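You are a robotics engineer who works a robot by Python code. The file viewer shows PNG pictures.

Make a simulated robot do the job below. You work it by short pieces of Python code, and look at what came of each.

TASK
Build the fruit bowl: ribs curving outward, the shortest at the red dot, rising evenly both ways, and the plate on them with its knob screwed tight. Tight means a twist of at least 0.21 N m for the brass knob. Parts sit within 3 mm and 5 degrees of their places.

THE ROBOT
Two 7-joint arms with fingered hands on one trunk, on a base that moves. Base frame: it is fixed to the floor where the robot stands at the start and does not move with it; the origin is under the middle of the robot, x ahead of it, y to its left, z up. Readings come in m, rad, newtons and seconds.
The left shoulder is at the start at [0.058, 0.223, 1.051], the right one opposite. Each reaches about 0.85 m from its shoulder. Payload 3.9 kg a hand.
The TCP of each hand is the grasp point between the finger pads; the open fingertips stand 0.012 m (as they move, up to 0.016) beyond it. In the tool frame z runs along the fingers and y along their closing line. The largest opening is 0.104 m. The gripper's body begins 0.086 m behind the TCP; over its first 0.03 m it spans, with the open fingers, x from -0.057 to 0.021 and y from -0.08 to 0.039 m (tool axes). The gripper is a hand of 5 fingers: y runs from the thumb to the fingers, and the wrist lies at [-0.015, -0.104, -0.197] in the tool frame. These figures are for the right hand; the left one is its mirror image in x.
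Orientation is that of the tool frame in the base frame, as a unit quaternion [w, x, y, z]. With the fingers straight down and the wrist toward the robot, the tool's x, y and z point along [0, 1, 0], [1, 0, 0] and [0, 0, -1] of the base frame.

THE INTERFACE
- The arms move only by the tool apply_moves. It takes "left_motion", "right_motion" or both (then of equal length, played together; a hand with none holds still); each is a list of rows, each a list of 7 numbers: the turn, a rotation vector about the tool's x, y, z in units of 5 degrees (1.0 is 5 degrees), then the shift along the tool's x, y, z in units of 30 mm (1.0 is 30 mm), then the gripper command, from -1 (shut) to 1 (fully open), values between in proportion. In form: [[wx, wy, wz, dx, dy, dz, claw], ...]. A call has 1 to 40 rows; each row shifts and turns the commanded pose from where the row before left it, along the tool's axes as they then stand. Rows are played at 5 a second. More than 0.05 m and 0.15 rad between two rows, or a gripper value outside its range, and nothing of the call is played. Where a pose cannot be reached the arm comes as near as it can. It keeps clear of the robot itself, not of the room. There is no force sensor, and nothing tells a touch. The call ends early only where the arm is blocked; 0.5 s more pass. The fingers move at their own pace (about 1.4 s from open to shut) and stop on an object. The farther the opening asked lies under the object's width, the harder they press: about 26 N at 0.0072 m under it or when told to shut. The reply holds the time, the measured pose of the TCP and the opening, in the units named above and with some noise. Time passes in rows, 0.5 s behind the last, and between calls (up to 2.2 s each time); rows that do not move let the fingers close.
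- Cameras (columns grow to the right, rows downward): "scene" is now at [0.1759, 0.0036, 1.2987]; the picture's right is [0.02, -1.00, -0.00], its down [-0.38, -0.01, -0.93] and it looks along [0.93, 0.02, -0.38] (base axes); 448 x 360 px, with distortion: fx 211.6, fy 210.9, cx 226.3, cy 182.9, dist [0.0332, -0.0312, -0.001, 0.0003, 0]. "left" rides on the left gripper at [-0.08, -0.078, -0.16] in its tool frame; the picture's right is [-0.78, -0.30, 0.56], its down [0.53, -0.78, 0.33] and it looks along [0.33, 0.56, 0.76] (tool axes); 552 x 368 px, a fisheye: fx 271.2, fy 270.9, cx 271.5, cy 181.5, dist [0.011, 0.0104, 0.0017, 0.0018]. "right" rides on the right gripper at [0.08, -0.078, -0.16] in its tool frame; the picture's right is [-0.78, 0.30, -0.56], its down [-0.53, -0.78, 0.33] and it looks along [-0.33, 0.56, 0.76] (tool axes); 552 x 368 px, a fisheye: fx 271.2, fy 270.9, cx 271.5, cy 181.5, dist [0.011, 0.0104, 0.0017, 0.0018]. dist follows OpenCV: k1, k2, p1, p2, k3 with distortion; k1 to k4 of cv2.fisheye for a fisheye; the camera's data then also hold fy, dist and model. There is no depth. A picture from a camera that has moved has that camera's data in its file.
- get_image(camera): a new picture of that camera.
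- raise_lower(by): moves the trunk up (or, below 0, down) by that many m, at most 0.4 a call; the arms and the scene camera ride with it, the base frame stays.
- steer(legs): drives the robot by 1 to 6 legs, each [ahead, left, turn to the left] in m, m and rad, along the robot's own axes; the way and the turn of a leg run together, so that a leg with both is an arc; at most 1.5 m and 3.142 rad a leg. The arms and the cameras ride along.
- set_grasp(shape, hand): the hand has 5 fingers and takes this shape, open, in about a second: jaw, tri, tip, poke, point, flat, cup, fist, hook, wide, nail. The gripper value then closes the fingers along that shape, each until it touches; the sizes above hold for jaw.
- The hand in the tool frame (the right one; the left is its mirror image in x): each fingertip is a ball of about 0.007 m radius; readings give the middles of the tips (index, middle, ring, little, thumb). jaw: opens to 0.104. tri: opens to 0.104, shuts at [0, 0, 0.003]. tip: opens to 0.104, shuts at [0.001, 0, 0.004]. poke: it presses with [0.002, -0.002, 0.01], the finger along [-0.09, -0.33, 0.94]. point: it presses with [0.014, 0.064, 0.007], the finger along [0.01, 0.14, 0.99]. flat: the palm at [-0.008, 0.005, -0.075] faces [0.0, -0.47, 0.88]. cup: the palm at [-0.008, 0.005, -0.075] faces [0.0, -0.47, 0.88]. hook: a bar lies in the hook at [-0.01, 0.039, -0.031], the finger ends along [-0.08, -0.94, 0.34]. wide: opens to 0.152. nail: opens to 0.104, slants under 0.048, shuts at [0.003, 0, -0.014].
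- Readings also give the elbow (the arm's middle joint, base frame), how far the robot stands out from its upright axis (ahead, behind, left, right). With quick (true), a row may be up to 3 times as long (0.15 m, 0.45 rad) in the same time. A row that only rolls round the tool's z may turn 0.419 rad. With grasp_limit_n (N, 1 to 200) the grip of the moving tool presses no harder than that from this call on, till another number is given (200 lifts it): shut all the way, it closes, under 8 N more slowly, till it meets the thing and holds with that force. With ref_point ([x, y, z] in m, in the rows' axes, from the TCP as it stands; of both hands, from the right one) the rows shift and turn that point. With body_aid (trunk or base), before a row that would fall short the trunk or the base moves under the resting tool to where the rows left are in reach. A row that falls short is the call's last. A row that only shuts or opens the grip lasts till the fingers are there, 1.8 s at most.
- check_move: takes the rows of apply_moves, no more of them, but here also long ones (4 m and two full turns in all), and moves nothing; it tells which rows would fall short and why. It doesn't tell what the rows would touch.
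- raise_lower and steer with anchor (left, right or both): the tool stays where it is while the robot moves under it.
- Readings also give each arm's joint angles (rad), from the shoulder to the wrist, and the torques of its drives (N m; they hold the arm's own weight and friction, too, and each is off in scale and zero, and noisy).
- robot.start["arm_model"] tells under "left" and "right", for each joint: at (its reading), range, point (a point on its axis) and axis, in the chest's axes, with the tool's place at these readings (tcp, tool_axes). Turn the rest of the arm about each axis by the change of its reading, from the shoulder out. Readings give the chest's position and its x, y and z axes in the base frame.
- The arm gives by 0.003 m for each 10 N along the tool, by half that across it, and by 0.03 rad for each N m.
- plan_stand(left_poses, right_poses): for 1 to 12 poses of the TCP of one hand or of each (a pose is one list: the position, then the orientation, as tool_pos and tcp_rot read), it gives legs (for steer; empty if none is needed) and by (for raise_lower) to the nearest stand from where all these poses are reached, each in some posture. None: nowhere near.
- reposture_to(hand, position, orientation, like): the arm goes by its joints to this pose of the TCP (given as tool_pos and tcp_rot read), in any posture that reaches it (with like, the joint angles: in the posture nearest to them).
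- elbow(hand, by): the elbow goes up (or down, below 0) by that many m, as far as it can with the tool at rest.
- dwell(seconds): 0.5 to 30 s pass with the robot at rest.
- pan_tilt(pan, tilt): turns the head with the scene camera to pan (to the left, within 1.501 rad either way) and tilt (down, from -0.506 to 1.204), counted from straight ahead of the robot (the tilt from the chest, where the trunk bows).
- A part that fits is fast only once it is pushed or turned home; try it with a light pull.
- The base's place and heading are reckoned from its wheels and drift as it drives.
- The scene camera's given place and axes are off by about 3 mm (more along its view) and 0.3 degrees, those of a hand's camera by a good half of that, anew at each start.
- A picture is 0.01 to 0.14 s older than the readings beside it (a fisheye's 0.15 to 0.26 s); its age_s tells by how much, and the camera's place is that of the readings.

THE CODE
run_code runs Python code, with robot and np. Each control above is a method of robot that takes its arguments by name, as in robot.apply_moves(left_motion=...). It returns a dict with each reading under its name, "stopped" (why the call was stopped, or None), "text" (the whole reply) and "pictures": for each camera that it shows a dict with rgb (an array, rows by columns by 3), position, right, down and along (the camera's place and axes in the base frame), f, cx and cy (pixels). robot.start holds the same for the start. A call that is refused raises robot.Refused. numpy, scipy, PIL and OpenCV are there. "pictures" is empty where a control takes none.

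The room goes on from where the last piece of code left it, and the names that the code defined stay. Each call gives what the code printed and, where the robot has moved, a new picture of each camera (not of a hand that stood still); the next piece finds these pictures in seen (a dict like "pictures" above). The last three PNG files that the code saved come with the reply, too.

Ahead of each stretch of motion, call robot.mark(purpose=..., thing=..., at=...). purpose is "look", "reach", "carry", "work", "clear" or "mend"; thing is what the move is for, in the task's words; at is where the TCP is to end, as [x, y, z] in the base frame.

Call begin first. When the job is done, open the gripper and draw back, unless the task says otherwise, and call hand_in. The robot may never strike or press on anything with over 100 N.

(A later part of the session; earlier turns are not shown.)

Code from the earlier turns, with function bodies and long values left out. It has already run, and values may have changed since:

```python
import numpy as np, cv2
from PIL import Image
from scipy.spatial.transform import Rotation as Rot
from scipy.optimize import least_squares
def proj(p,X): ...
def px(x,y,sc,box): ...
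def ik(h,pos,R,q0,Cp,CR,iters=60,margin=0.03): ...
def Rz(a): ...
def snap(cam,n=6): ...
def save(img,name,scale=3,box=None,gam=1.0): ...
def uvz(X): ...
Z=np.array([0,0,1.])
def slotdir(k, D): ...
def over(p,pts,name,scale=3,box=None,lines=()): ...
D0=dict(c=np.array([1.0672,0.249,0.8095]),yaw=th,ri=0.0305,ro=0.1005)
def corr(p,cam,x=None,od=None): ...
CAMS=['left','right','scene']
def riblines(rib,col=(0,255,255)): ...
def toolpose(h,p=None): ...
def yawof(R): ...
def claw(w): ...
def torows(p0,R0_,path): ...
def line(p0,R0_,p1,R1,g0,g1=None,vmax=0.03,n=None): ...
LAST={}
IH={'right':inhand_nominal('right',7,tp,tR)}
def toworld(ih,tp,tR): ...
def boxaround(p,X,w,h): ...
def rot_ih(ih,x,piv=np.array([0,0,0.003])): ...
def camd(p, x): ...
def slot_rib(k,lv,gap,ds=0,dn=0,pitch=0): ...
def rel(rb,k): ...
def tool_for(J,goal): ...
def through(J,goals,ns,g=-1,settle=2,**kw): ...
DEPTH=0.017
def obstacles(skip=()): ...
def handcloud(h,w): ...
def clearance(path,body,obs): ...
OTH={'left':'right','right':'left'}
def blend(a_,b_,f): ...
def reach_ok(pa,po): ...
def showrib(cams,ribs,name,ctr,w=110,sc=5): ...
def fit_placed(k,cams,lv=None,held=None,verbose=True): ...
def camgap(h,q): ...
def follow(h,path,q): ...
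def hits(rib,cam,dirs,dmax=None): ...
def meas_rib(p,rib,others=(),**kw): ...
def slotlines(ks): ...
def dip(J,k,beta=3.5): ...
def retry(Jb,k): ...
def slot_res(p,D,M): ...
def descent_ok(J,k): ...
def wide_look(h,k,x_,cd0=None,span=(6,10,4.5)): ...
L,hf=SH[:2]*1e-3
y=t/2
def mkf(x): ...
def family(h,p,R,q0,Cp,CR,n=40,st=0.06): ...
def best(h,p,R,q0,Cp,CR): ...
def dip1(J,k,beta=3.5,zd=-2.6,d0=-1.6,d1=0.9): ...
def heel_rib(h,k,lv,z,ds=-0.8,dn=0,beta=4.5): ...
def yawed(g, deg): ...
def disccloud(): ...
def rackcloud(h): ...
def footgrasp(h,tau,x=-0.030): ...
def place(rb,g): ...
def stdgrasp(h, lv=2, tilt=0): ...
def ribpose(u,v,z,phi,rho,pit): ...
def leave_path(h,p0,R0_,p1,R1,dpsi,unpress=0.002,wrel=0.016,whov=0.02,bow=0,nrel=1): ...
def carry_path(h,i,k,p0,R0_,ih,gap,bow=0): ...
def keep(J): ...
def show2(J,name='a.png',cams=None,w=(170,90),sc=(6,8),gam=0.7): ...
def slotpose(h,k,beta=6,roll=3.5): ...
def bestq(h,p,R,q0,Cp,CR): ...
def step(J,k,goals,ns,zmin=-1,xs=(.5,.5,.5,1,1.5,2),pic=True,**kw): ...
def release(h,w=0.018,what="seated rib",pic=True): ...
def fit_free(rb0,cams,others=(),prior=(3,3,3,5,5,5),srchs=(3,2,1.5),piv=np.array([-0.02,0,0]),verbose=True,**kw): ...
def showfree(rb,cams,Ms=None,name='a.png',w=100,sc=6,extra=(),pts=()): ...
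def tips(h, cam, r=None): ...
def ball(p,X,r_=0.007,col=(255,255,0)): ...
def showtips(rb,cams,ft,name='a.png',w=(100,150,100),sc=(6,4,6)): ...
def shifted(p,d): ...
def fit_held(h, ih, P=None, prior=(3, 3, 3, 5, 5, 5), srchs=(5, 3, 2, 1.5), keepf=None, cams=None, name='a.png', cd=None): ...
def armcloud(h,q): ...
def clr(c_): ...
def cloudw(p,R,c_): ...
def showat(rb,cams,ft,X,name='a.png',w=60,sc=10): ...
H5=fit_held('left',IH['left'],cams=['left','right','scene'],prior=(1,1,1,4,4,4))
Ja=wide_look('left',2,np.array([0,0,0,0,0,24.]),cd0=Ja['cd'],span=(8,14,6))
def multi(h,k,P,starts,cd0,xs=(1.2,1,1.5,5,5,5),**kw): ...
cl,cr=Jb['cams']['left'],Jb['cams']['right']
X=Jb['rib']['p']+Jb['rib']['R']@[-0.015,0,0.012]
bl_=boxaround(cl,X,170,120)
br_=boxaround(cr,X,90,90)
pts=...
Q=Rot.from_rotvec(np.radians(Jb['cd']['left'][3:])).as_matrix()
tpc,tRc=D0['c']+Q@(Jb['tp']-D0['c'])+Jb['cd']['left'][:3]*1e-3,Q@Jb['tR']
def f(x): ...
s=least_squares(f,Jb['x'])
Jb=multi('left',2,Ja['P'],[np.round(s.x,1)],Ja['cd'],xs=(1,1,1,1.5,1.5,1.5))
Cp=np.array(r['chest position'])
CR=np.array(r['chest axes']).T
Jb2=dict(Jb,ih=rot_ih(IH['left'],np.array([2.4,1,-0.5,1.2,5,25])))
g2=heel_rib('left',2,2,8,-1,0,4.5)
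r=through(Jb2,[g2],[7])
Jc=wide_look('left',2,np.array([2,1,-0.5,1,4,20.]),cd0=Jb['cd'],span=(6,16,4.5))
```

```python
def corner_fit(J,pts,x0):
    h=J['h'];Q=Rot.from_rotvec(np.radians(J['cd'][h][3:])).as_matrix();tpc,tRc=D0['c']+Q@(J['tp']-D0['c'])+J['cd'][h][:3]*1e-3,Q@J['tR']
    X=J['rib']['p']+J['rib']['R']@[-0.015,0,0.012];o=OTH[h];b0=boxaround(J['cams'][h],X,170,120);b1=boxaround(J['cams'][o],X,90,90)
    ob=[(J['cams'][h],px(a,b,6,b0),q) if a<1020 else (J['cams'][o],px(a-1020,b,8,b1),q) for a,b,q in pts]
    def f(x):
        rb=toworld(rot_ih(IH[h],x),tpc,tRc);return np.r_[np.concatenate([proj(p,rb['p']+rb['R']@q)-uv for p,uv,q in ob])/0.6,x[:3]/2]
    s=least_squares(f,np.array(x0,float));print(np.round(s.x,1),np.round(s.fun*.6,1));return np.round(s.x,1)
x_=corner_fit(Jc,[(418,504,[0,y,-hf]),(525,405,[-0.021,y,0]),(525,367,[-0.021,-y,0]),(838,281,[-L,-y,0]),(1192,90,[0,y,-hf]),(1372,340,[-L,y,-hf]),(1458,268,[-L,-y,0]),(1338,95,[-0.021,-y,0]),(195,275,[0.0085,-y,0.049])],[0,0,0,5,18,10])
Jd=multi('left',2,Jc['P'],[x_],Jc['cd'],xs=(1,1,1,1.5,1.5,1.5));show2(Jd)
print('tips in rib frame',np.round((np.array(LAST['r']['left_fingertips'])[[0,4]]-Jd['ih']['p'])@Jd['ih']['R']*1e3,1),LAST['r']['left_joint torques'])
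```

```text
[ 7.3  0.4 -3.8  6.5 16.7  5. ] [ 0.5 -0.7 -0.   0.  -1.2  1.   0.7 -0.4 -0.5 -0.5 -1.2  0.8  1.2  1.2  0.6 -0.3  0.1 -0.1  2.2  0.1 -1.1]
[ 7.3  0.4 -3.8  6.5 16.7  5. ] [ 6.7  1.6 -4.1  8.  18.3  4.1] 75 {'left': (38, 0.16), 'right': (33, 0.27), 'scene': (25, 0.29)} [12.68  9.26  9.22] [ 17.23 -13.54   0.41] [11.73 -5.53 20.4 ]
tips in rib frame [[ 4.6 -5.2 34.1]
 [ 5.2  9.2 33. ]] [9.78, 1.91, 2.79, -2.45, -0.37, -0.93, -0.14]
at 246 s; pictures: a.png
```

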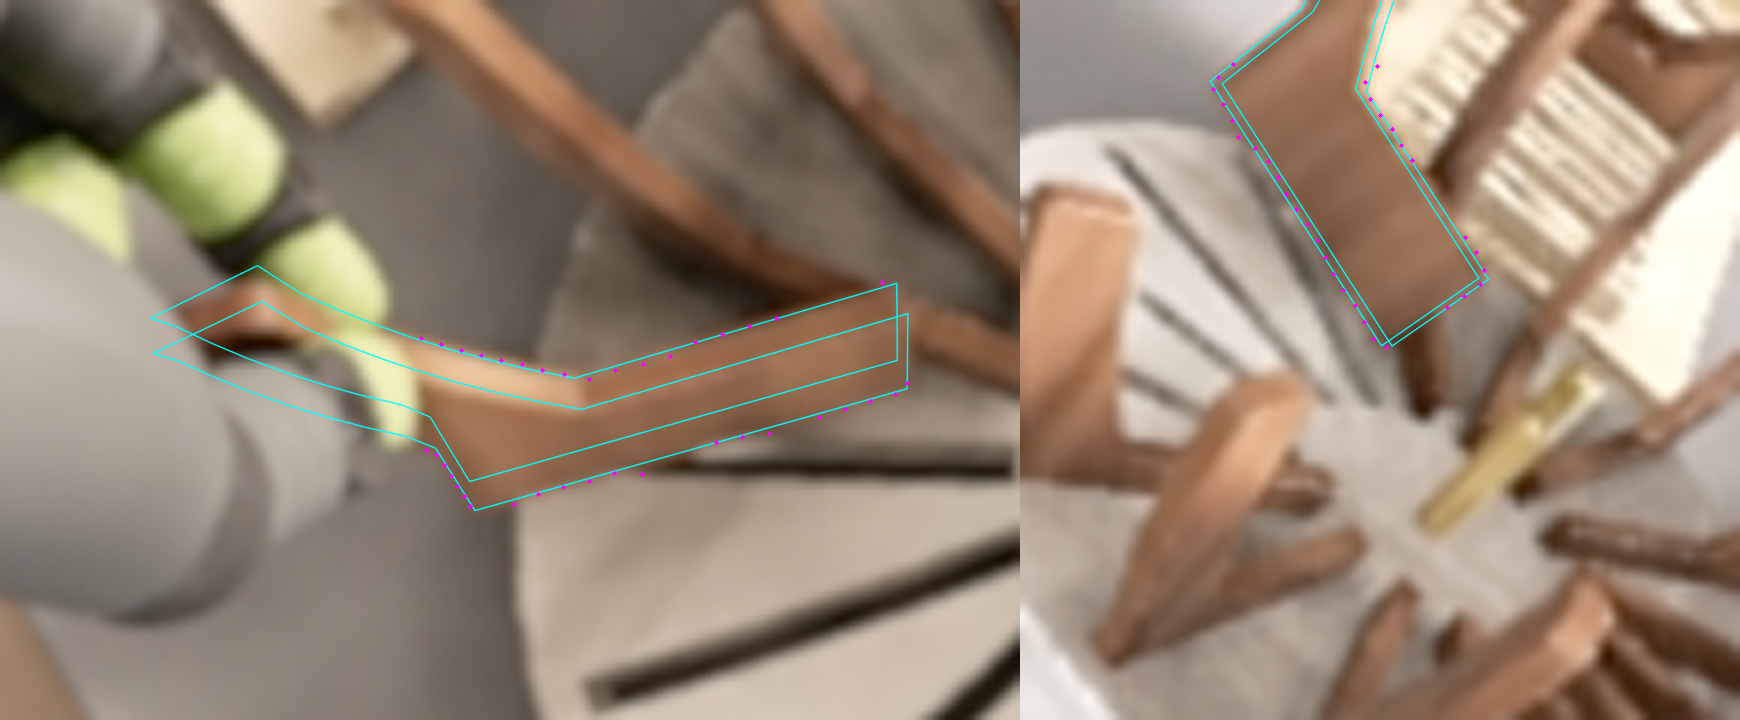

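```python
ims=[]
for p in(H5['P']['left'],Ja['P']['left'],Jc['P']['left']):
    ims.append(over(dict(p,rgb=255*(np.clip(p['rgb'],0,255)/255)**0.7),[],None,8,(245,195,320,270)))
Image.fromarray(np.hstack(ims)).save('a.png')
ps=Jd['cams']['scene'];ft=tips('left',Jd['cams']['left'])[2]
im=[over(dict(ps,rgb=255*(np.clip(ps['rgb'],0,255)/255)**0.6),[],None,12,(155,150,225,215),l_) for l_ in(riblines(Jd['rib'])+[ball(ps,x_) for x_ in ft[[0,4]]],[])];Image.fromarray(np.hstack(im)).save('b.png')
save(Jc['P']['right']['rgb'],'c.png',10,(240,0,340,70),0.7)
```

```text
at 246 s; pictures: a.png, b.png, c.png
```

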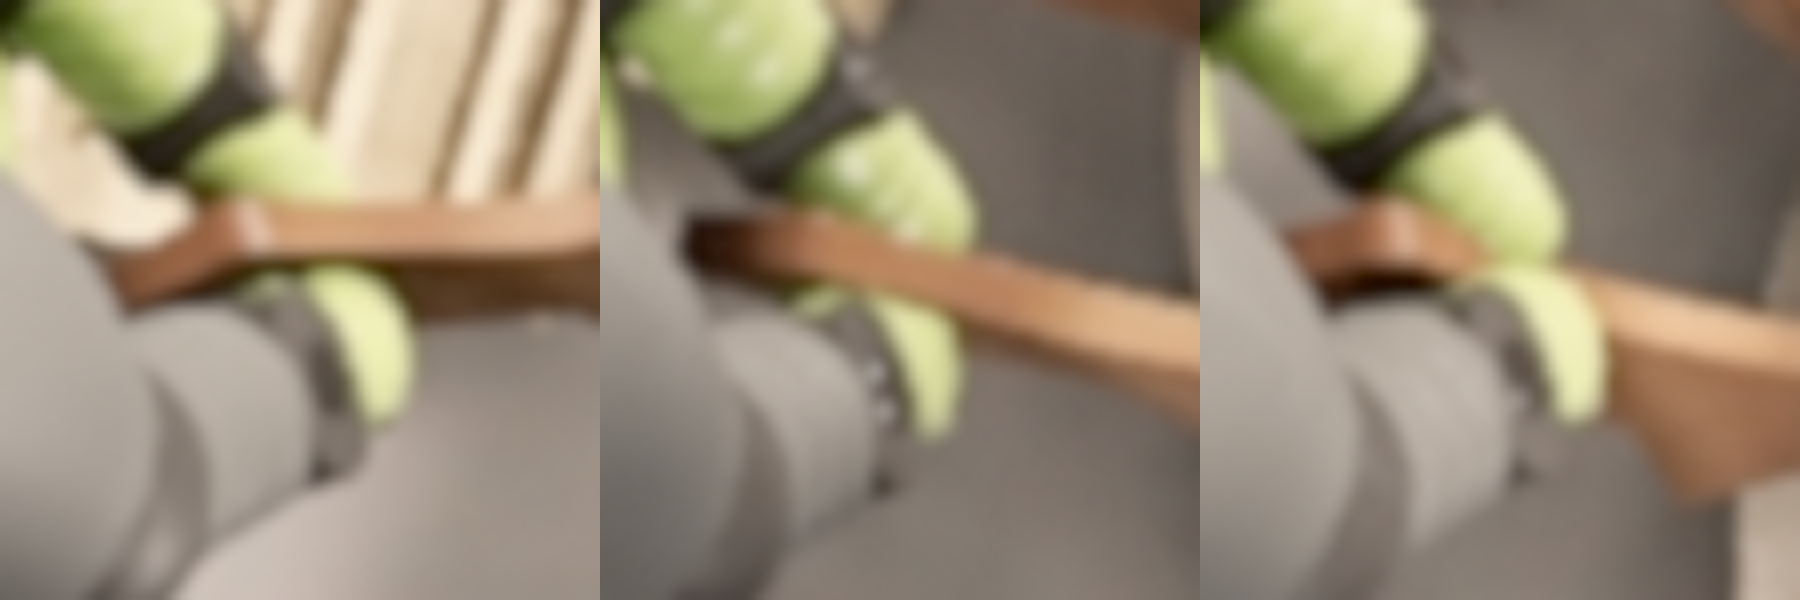

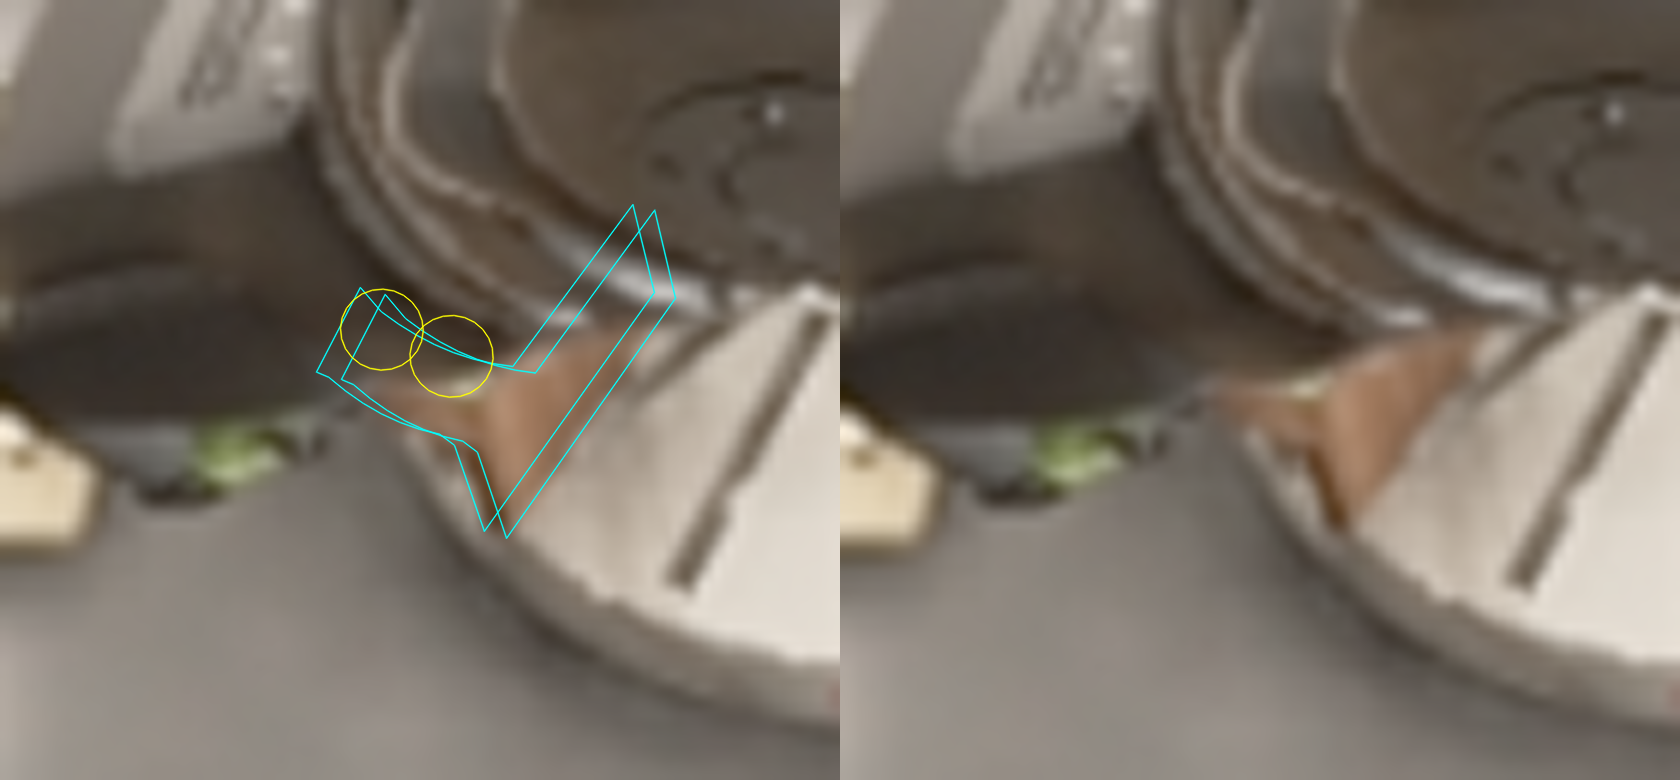

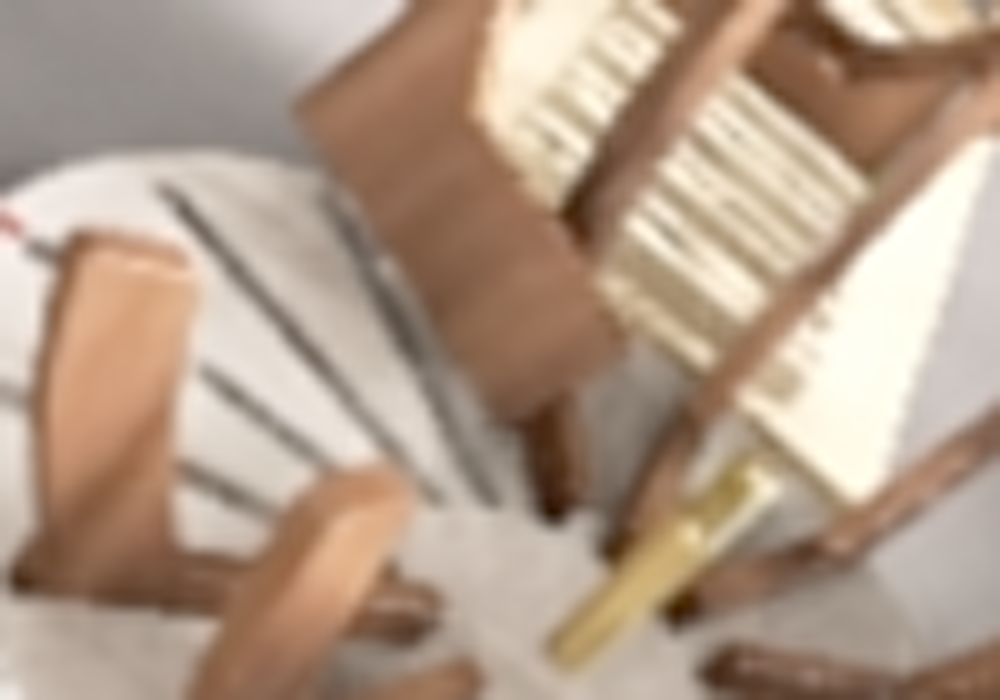

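```python
k=2;e,n=slotdir(k,D0);mid_=(D0['ri']+D0['ro'])/2
hb=D0['c']+(mid_+L/2+0.011)*e+0.0065*n-0.0003*Z;Rg=Rz(11)@np.c_[e,n,Z];goal=dict(lv=2,p=hb+Rg@[0,0,hf],R=Rg)
ftl=np.array(LAST['r']['left_fingertips'])[[0,4]].mean(0);pr_rib=Jd['ih']['R'].T@(ftl-Jd['ih']['p'])
# same pinch point, 7 degrees of the pitch slip back
Rih=Jd['ih']['R']@Rot.from_euler('y',7,degrees=True).as_matrix();Jx=dict(Jd,ih=dict(lv=2,R=Rih,p=ftl-Rih@pr_rib))
p1,R1=tool_for(Jx,goal);print(np.round(pr_rib*1e3,1),rel(goal,2),uvz(Jd['tp']),uvz(p1),np.round(np.degrees(Rot.from_matrix(R1@Jd['tR'].T).as_rotvec())@np.c_[e,n,Z],1),np.round(np.degrees(Rot.from_matrix(R1@place(goal,stdgrasp('left'))[1].T).as_rotvec())@Rg,1))
pa=line(Jd['tp'],Jd['tR'],p1,R1,-1,n=3);rows=torows(Jd['tp'],Jd['tR'],pa)
print(np.round(rows,2),robot.check_move(left_motion=rows)['text'].split('\n')[0],np.round(clearance(pa,handcloud('left',0.011),obstacles())*1e3))
r=LAST['r'];Cp=np.array(r['chest position']);CR=np.array(r['chest axes']).T;print(bestq('left',p1,R1,r['left_joint angles'],Cp,CR),ik('left',p1,R1,r['left_joint angles'],Cp,CR,margin=-1))
```

```text
[ 4.9  2.  33.5] (array([11. ,  6.5, -0.3]), array([12.25, -6.46, -0.3 ]), array([ 0.,  0., 11.])) [-0.0831  0.0803  0.879 ] [-0.0913  0.0751  0.8701] [-10.2  -2.3 -10.1] [-9.9 10.5  7. ]
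[[-0.48 -0.16  0.67  0.08 -0.07  0.08 -1.  ]
 [-0.71 -0.23  0.98  0.11 -0.11  0.11 -1.  ]
 [-0.48 -0.16  0.67  0.07 -0.09  0.07 -1.  ]] every row is in reach [25. 27. 30.]
(np.float64(0.01419608727838445), 2, array([ 2.8713, -0.3872, -2.3745,  2.1968,  1.998 , -0.9785,  2.9693]), array([-0.2747,  0.0815,  1.316 ])) (array([ 2.6234, -0.1682, -2.2464,  2.1969,  1.7969, -1.3081,  3.0915]), True)
at 246 s; pictures: scene
```

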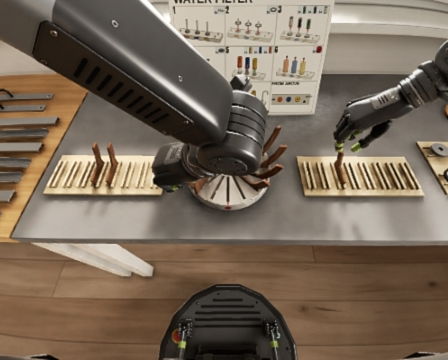

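```python
hb=D0['c']+(mid_+L/2+0.009)*e+0.005*n-0.0003*Z;Rg=Rz(8)@np.c_[e,n,Z];goal=dict(lv=2,p=hb+Rg@[0,0,hf],R=Rg)
Rih=Jd['ih']['R']@Rot.from_euler('yx',[11,-2.5],degrees=True).as_matrix();Jx=dict(Jd,ih=dict(lv=2,R=Rih,p=ftl-Rih@pr_rib))
p1,R1=tool_for(Jx,goal);dev=np.degrees(Rot.from_matrix(R1@place(goal,stdgrasp('left'))[1].T).as_rotvec())@Rg;print(rel(goal,2),uvz(p1),np.round(dev,1))
q_=ik('left',p1,R1,r['left_joint angles'],Cp,CR,margin=-1)[0];print(np.round(q_,2))
pa=line(Jd['tp'],Jd['tR'],p1,R1,-1,n=3);rows=torows(Jd['tp'],Jd['tR'],pa)+[[0,0,0,0,0,0,-1],[0,0,0,0,0,0,claw(0.011)]]
if abs(dev[0])<8.5 and q_[6]<3.0 and 'every row' in robot.check_move(left_motion=rows)['text']:
    robot.mark(purpose="mend",thing="rib of level 2 slipping from the pinch: stand it on the disc and grip anew",at=p1.tolist())
    r=robot.apply_moves(left_motion=rows);LAST['r']=r;print(r['stopped'],r['left_joint angles'],r['left_fingertips'][0],r['left_fingertips'][4],r['left_width'])
    P={c_:snap(c_,4) for c_ in CAMS};cs={c_:camd(corr(P[c_],c_),Jd['cd'][c_]) for c_ in CAMS};showfree(goal,list(cs.values()),w=150,sc=4)
```

```text
(array([ 9. ,  5. , -0.3]), array([ 9.66, -4.45, -0.3 ]), array([0., 0., 8.])) [-0.0885  0.075   0.8701] [-7.7  6.3  7.2]
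[ 2.6  -0.12 -2.25  2.17  1.8  -1.31  2.96]
None [2.48, -0.033, -2.149, 2.169, 1.733, -1.485, 2.99] [-0.0015, 0.0121, 0.0043] [-0.0003, -0.0127, 0.0033] 0.0123
at 248 s; pictures: scene, left, a.png
```

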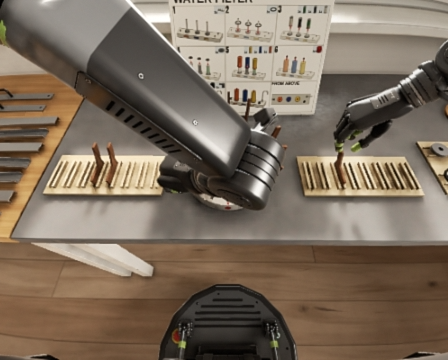

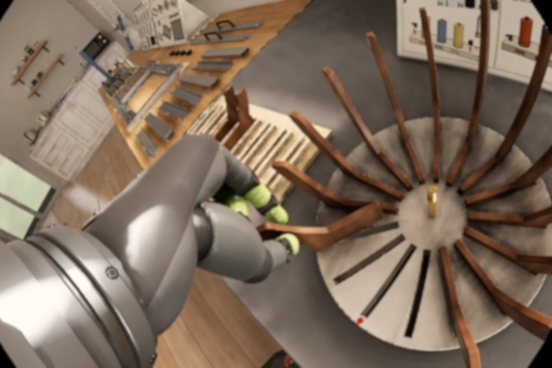

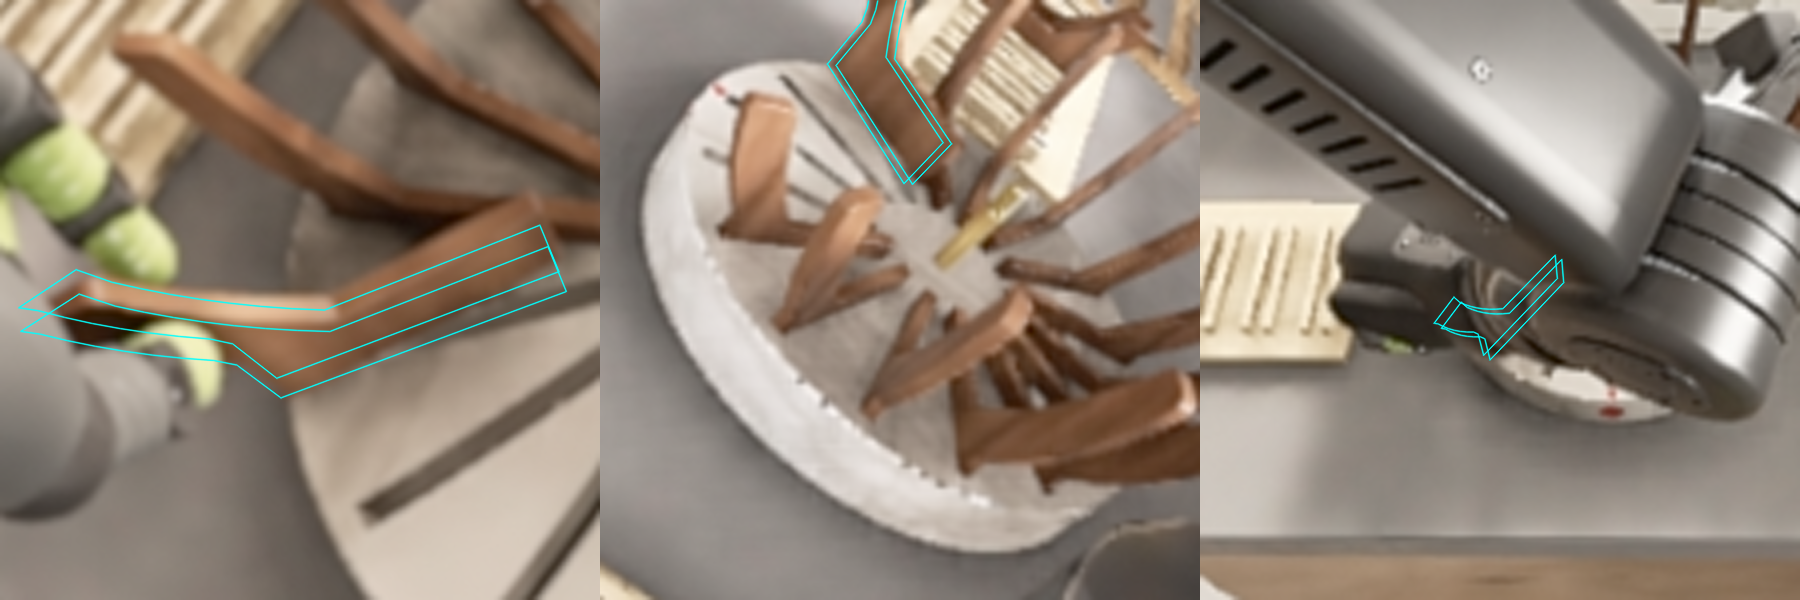

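```python
def ih_from(h,rb,P):
    tp,tR=toolpose(h,P[h]);return dict(lv=rb['lv'],p=tR.T@(rb['p']-tp),R=tR.T@rb['R'])
hb=D0['c']+(mid_+L/2+0.009)*e+0.004*n;Rg=Rz(14)@np.c_[e,n,Z]@Rot.from_euler('x',2,degrees=True).as_matrix();g0=dict(lv=2,p=hb+Rg@[0,0,hf],R=Rg)
IH['left']=ih_from('left',g0,P)
Je=multi('left',2,P,[[0,0,0,0,0,0],[1,1,0,2,0,-2],[0,2,0,0,0,2]],Jd['cd'],xs=(2,2,1,4,2,4));show2(Je)
tpL,tRL,ftL=tips('left',Je['cams']['left']);rb=Je['rib']
print('tips in rib frame',np.round((ftL[[0,4]]-rb['p'])@rb['R']*1e3,1),np.round(np.degrees(Rot.from_matrix(tRL@place(rb,stdgrasp('left'))[1].T).as_rotvec())@rb['R'],1))
showat(rb,[Je['cams']['left']],ftL[[0,4]],ftL[[0,4]].mean(0),'b.png',w=80)
```

```text
[0, 0, 0, 0, 0, 0] [-0.6 -0.7  0.7 -0.1  0.3 -1.1] 67 {'left': (42, 0.16), 'right': (33, 0.12), 'scene': (0, 9.0)} [ 8.5   5.55 -0.18] [ 10.85 -12.16  -0.28] [ 2.02  0.18 15.12]
[1, 1, 0, 2, 0, -2] [-0.4 -0.4  0.9  0.2  0.2 -1.1] 65 {'left': (42, 0.16), 'right': (33, 0.12), 'scene': (0, 9.0)} [ 8.58  5.6  -0.27] [ 10.92 -12.1   -0.29] [ 2.35  0.3  15.1 ]
[0, 2, 0, 0, 0, 2] [-0.5 -0.4  0.8  0.1  0.2 -1.1] 63 {'left': (42, 0.16), 'right': (33, 0.12), 'scene': (0, 9.0)} [ 8.59  5.54 -0.26] [ 10.93 -12.13  -0.31] [ 2.21  0.26 15.08]
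tips in rib frame [[  3.6 -10.2  34.3]
 [  4.7  14.4  31.1]] [-9.4  6.6  0.1]
at 248 s; pictures: a.png, b.png
```

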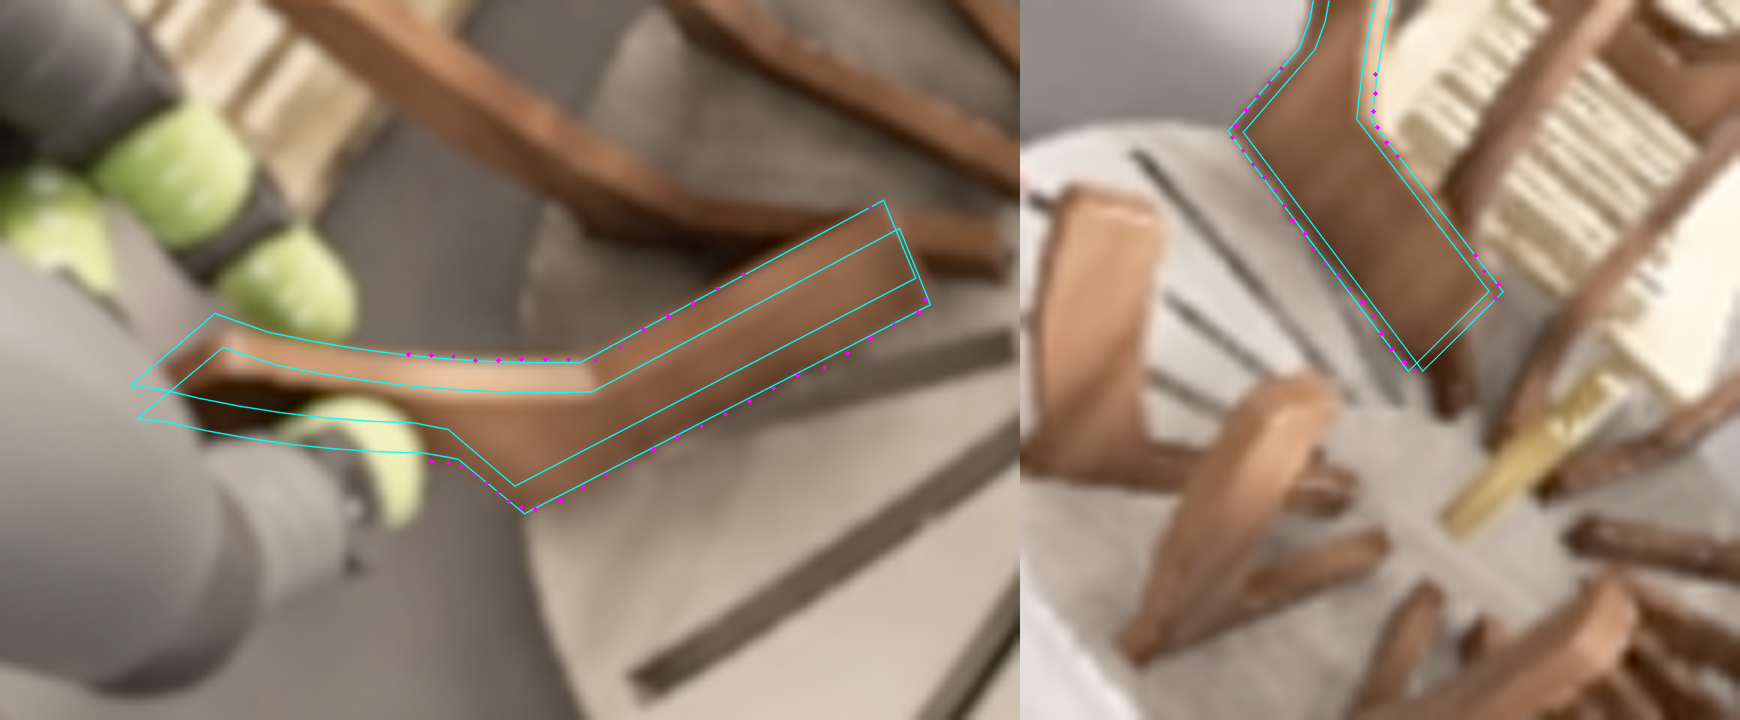

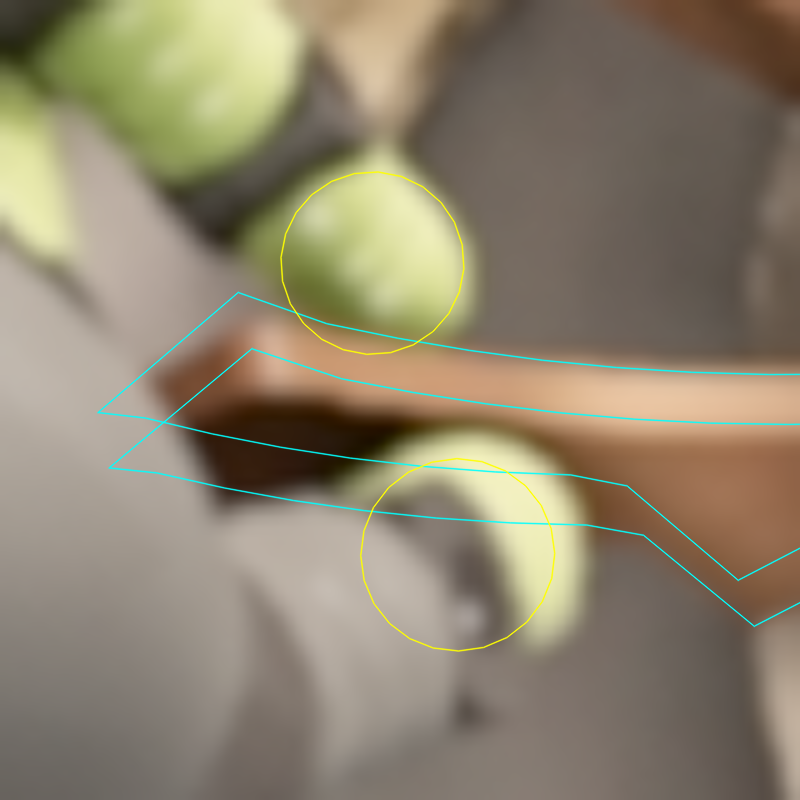

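```python
hb=rb['p']+rb['R']@[0,0,-hf];yw=rel(rb,2)[2][2];Rg=Rz(yw)@np.c_[e,n,Z];rb0=dict(lv=2,p=hb+Rg@[0,0,hf]+Rg@[0,0.0002,0],R=Rg)
gR=place(rb0,stdgrasp('left'))[1]@Rot.from_euler('x',-3,degrees=True).as_matrix();tgt=rb0['p']+Rg@[0.012,0,0.0348]
gp=tgt-gR@[0,-0.0003,0.0035]
p0,R0_=toolpose('left');R1=gR@tRL.T@R0_;p1=p0+gp-tpL
print(np.round(np.degrees(Rot.from_matrix(R1@R0_.T).as_rotvec())@Rg,1),np.round((p1-p0)@Rg*1e3,1))
pa=line(p0,R0_,p1,R1,claw(0.011),n=3);rows=torows(p0,R0_,pa)+[[0,0,0,0,0,0,claw(0.011)],[0,0,0,0,0,0,-1]]
r=robot.apply_moves(left_motion=rows,grasp_limit_n=8);LAST['r']=r;print(r['stopped'],r['clock'],r['left_joint angles'],r['left_fingertips'][0],r['left_fingertips'][4],r['left_width'])
P={c_:snap(c_,4) for c_ in CAMS};IH['left']=ih_from('left',dict(rb0,p=rb0['p']-Je['cd']['left'][:3]*1e-3),P)
Jf=multi('left',2,P,[[0,0,0,0,0,0],[0,0,0,0,0,5]],Je['cd'],xs=(1.5,1.5,1,3,2,4));show2(Jf)
print('tips in rib frame',np.round((np.array(r['left_fingertips'])[[0,4]]-Jf['ih']['p'])@Jf['ih']['R']*1e3,1))
```

```text
[ 4.4 -6.5 -0. ] [ 6.6 -0.2  1.9]
None 250.7 [2.456, 0.042, -2.128, 2.129, 1.805, -1.491, 2.831] [-0.0009, 0.0078, 0.0036] [-0.0001, -0.0076, 0.0018] 0.0049
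[0, 0, 0, 0, 0, 0] [-0.1 -0.4 -1.   1.6  0.7  1.7] 82 {'left': (47, 0.25), 'right': (35, 0.15), 'scene': (17, 0.17)} [8.27 8.   0.22] [10.15 -7.86 -0.71] [ 1.76 -0.59 13.51]
[0, 0, 0, 0, 0, 5] [-0.1 -0.3 -1.   1.6  0.7  1.7] 83 {'left': (47, 0.25), 'right': (35, 0.15), 'scene': (17, 0.18)} [8.27 7.99 0.22] [10.15 -7.84 -0.69] [ 1.78 -0.56 13.49]
tips in rib frame [[11.7 -7.2 34.9]
 [12.1  8.3 35.5]]
at 251 s; pictures: scene, left, a.png
```

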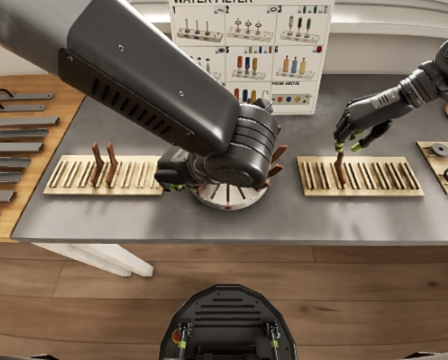

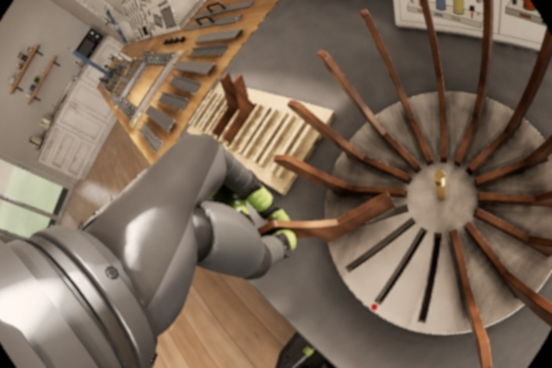

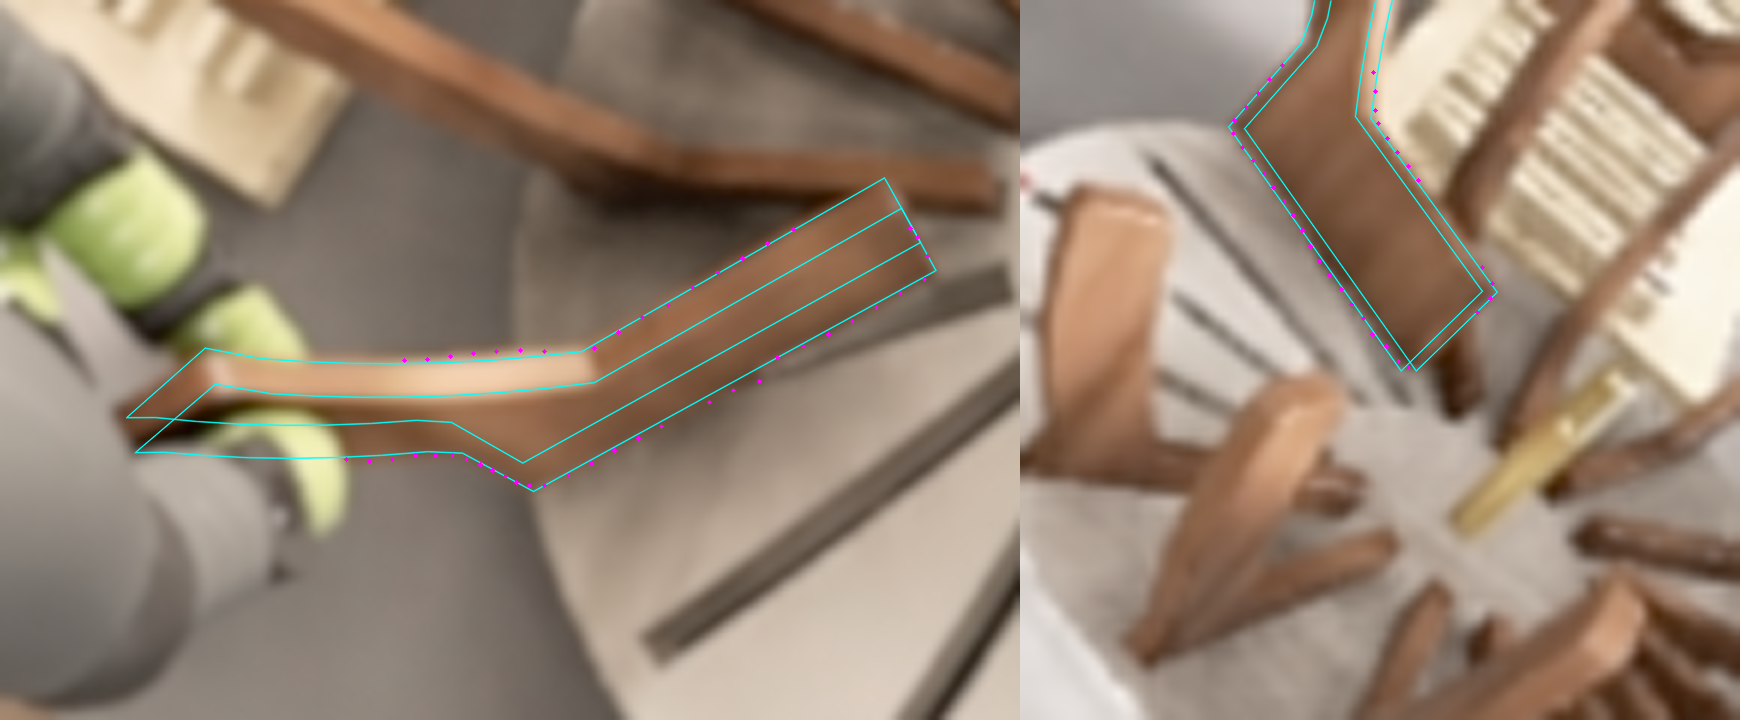

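```python
g2=heel_rib('left',2,2,2.2,-1.3,0,6);g1=blend(Jf['rib'],g2,0.25);g1['p']=g1['p']+0.003*Z;g15=blend(Jf['rib'],g2,0.9);g15['p']=g15['p']+0.0015*Z
robot.mark(purpose="carry",thing="rib of level 2",at=tool_for(Jf,g2)[0].tolist())
J1=step(Jf,2,[g1,g15,g2],[1,2,1]);print(LAST['r']['left_fingertips'][0],LAST['r']['left_fingertips'][4])
```

```text
left at [-85.6  82.2 872.7] off mm [0.24 1.09 0.41] deg [ 0.04  0.11 -0.11] w 0.0045
heel,toe,rot [ 0.69 -1.07  1.92] [0.95 0.65 7.58] [-0.41  4.79 -1.43]
in hand [ 0.31  0.24 -1.33  1.26  1.69  3.29] change [ 0.4  0.6 -0.4 -0.4  1.   1.6] [2.334, 0.195, -2.033, 2.304, 1.468, -1.593, 2.843] {'left': (48, 0.13), 'right': (30, 0.29), 'scene': (0, 9.0)}
[-0.0009, 0.0078, 0.0036] [-0.0001, -0.0076, 0.0018]
at 252 s; pictures: scene, left, a.png, b.png
```

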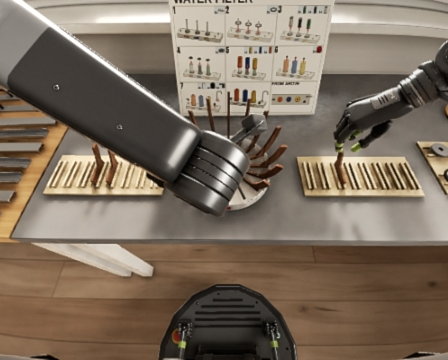

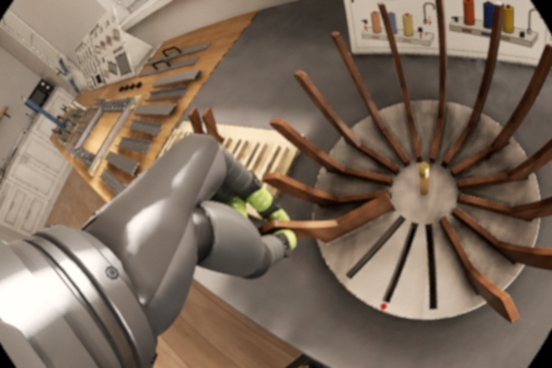

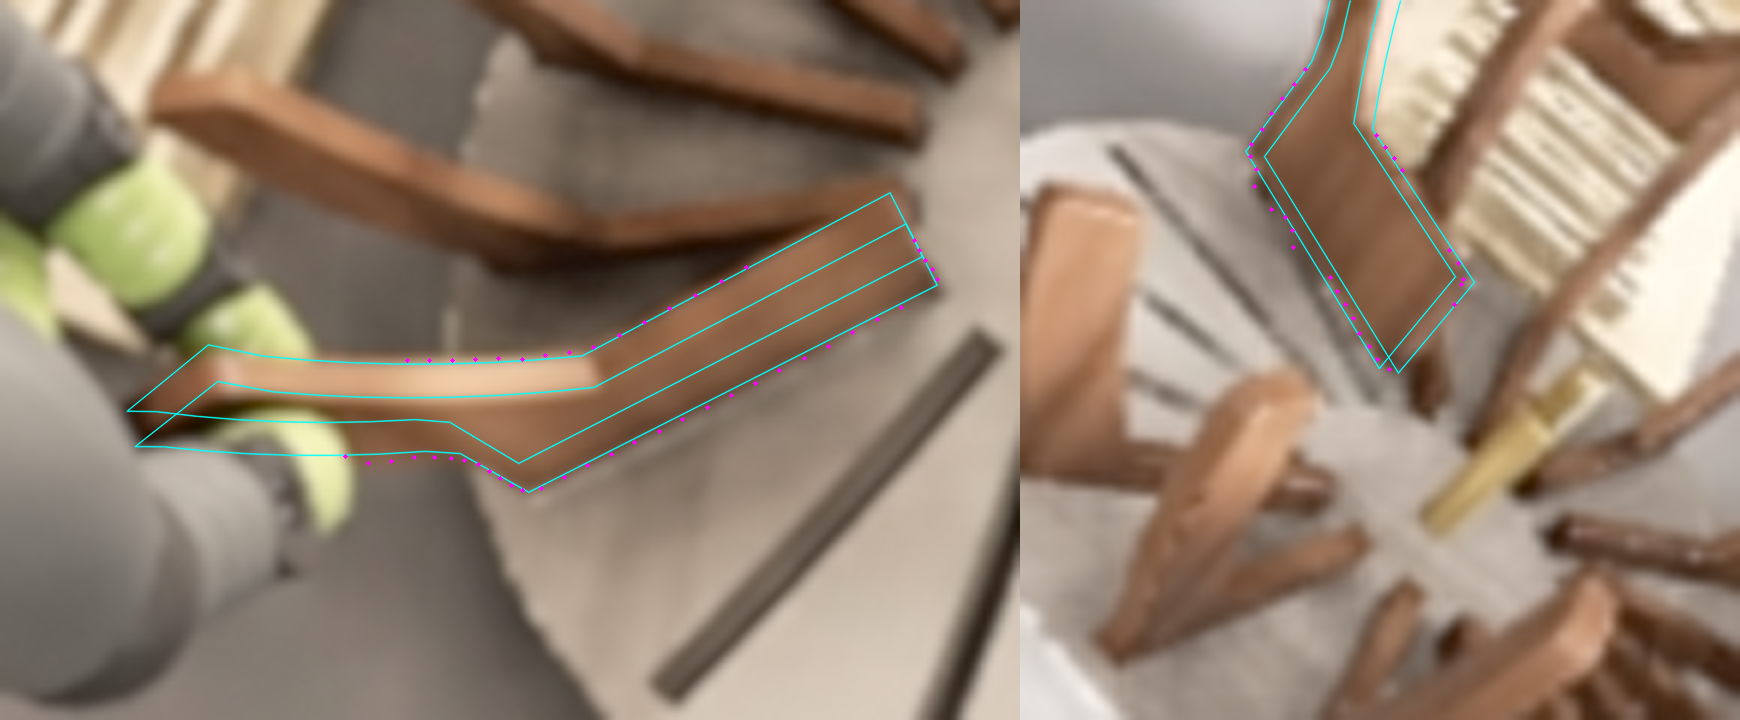

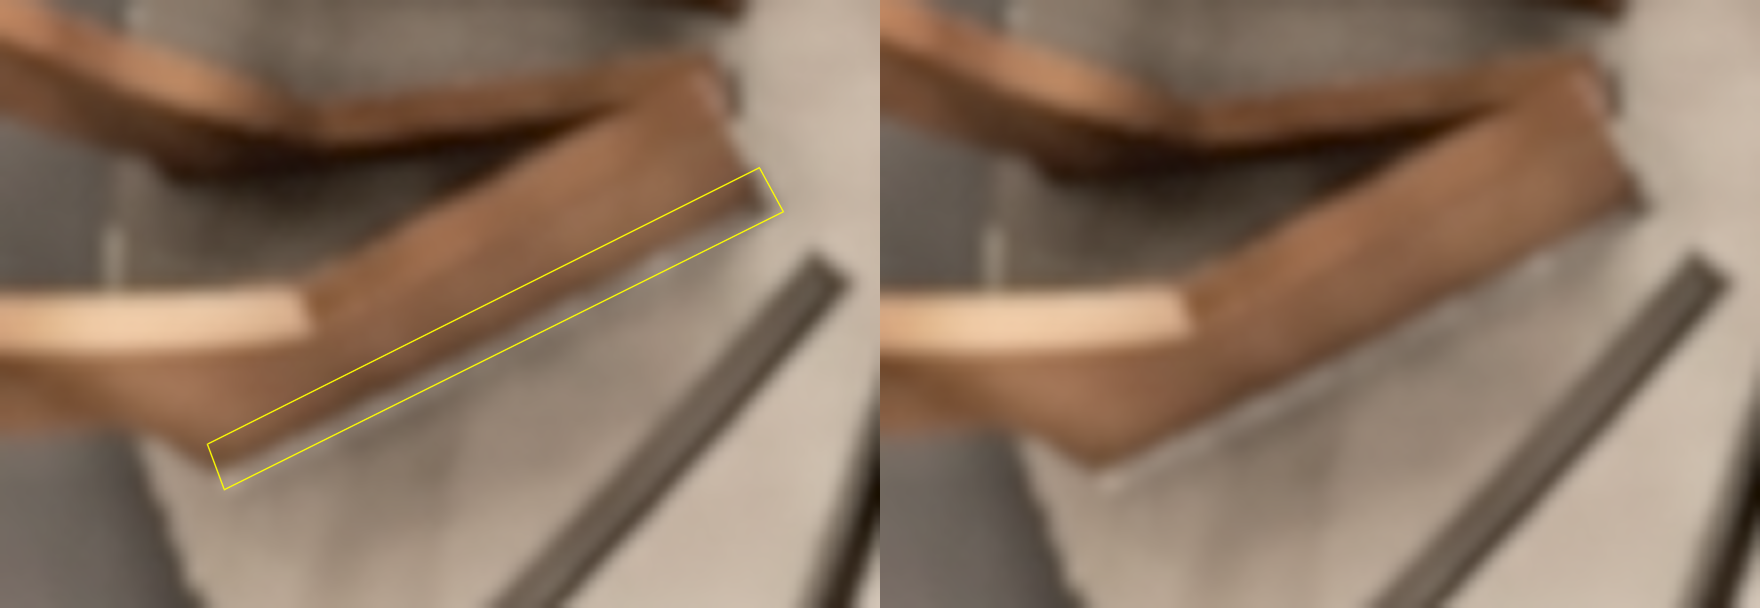

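```python
robot.mark(purpose="work",thing="rib of level 2 into its slot",at=tool_for(J1,slot_rib(2,2,-DEPTH))[0].tolist())
J2=step(J1,2,[yawed(heel_rib('left',2,2,1.2,-1.4,0,5.2),-0.5),yawed(heel_rib('left',2,2,-2.6,-1.3,0,5.2),-0.4)],[2,2],zmin=-0.02,xs=(1,.7,1,1.5,2,2));print(LAST['r']['left_fingertips'][0],LAST['r']['left_fingertips'][4])
```

```text
left at [-87.   80.4 866.8] off mm [-1.87 -0.06 -1.23] deg [ 0.12  0.04 -0.27] w 0.0045
heel,toe,rot [-0.97 -0.39 -2.82] [-0.75 -0.9   2.63] [-0.49  4.6   0.46]
in hand [-0.    0.05 -1.3   0.75  2.22  2.13] change [-0.3 -0.2  0.  -0.5  0.5 -1.2] [2.321, 0.187, -2.037, 2.297, 1.466, -1.592, 2.861] {'left': (28, 0.11), 'right': (15, 0.12), 'scene': (0, 9.0)}
[-0.0009, 0.0078, 0.0036] [-0.0001, -0.0076, 0.0018]
at 253 s; pictures: scene, left, a.png, b.png
```

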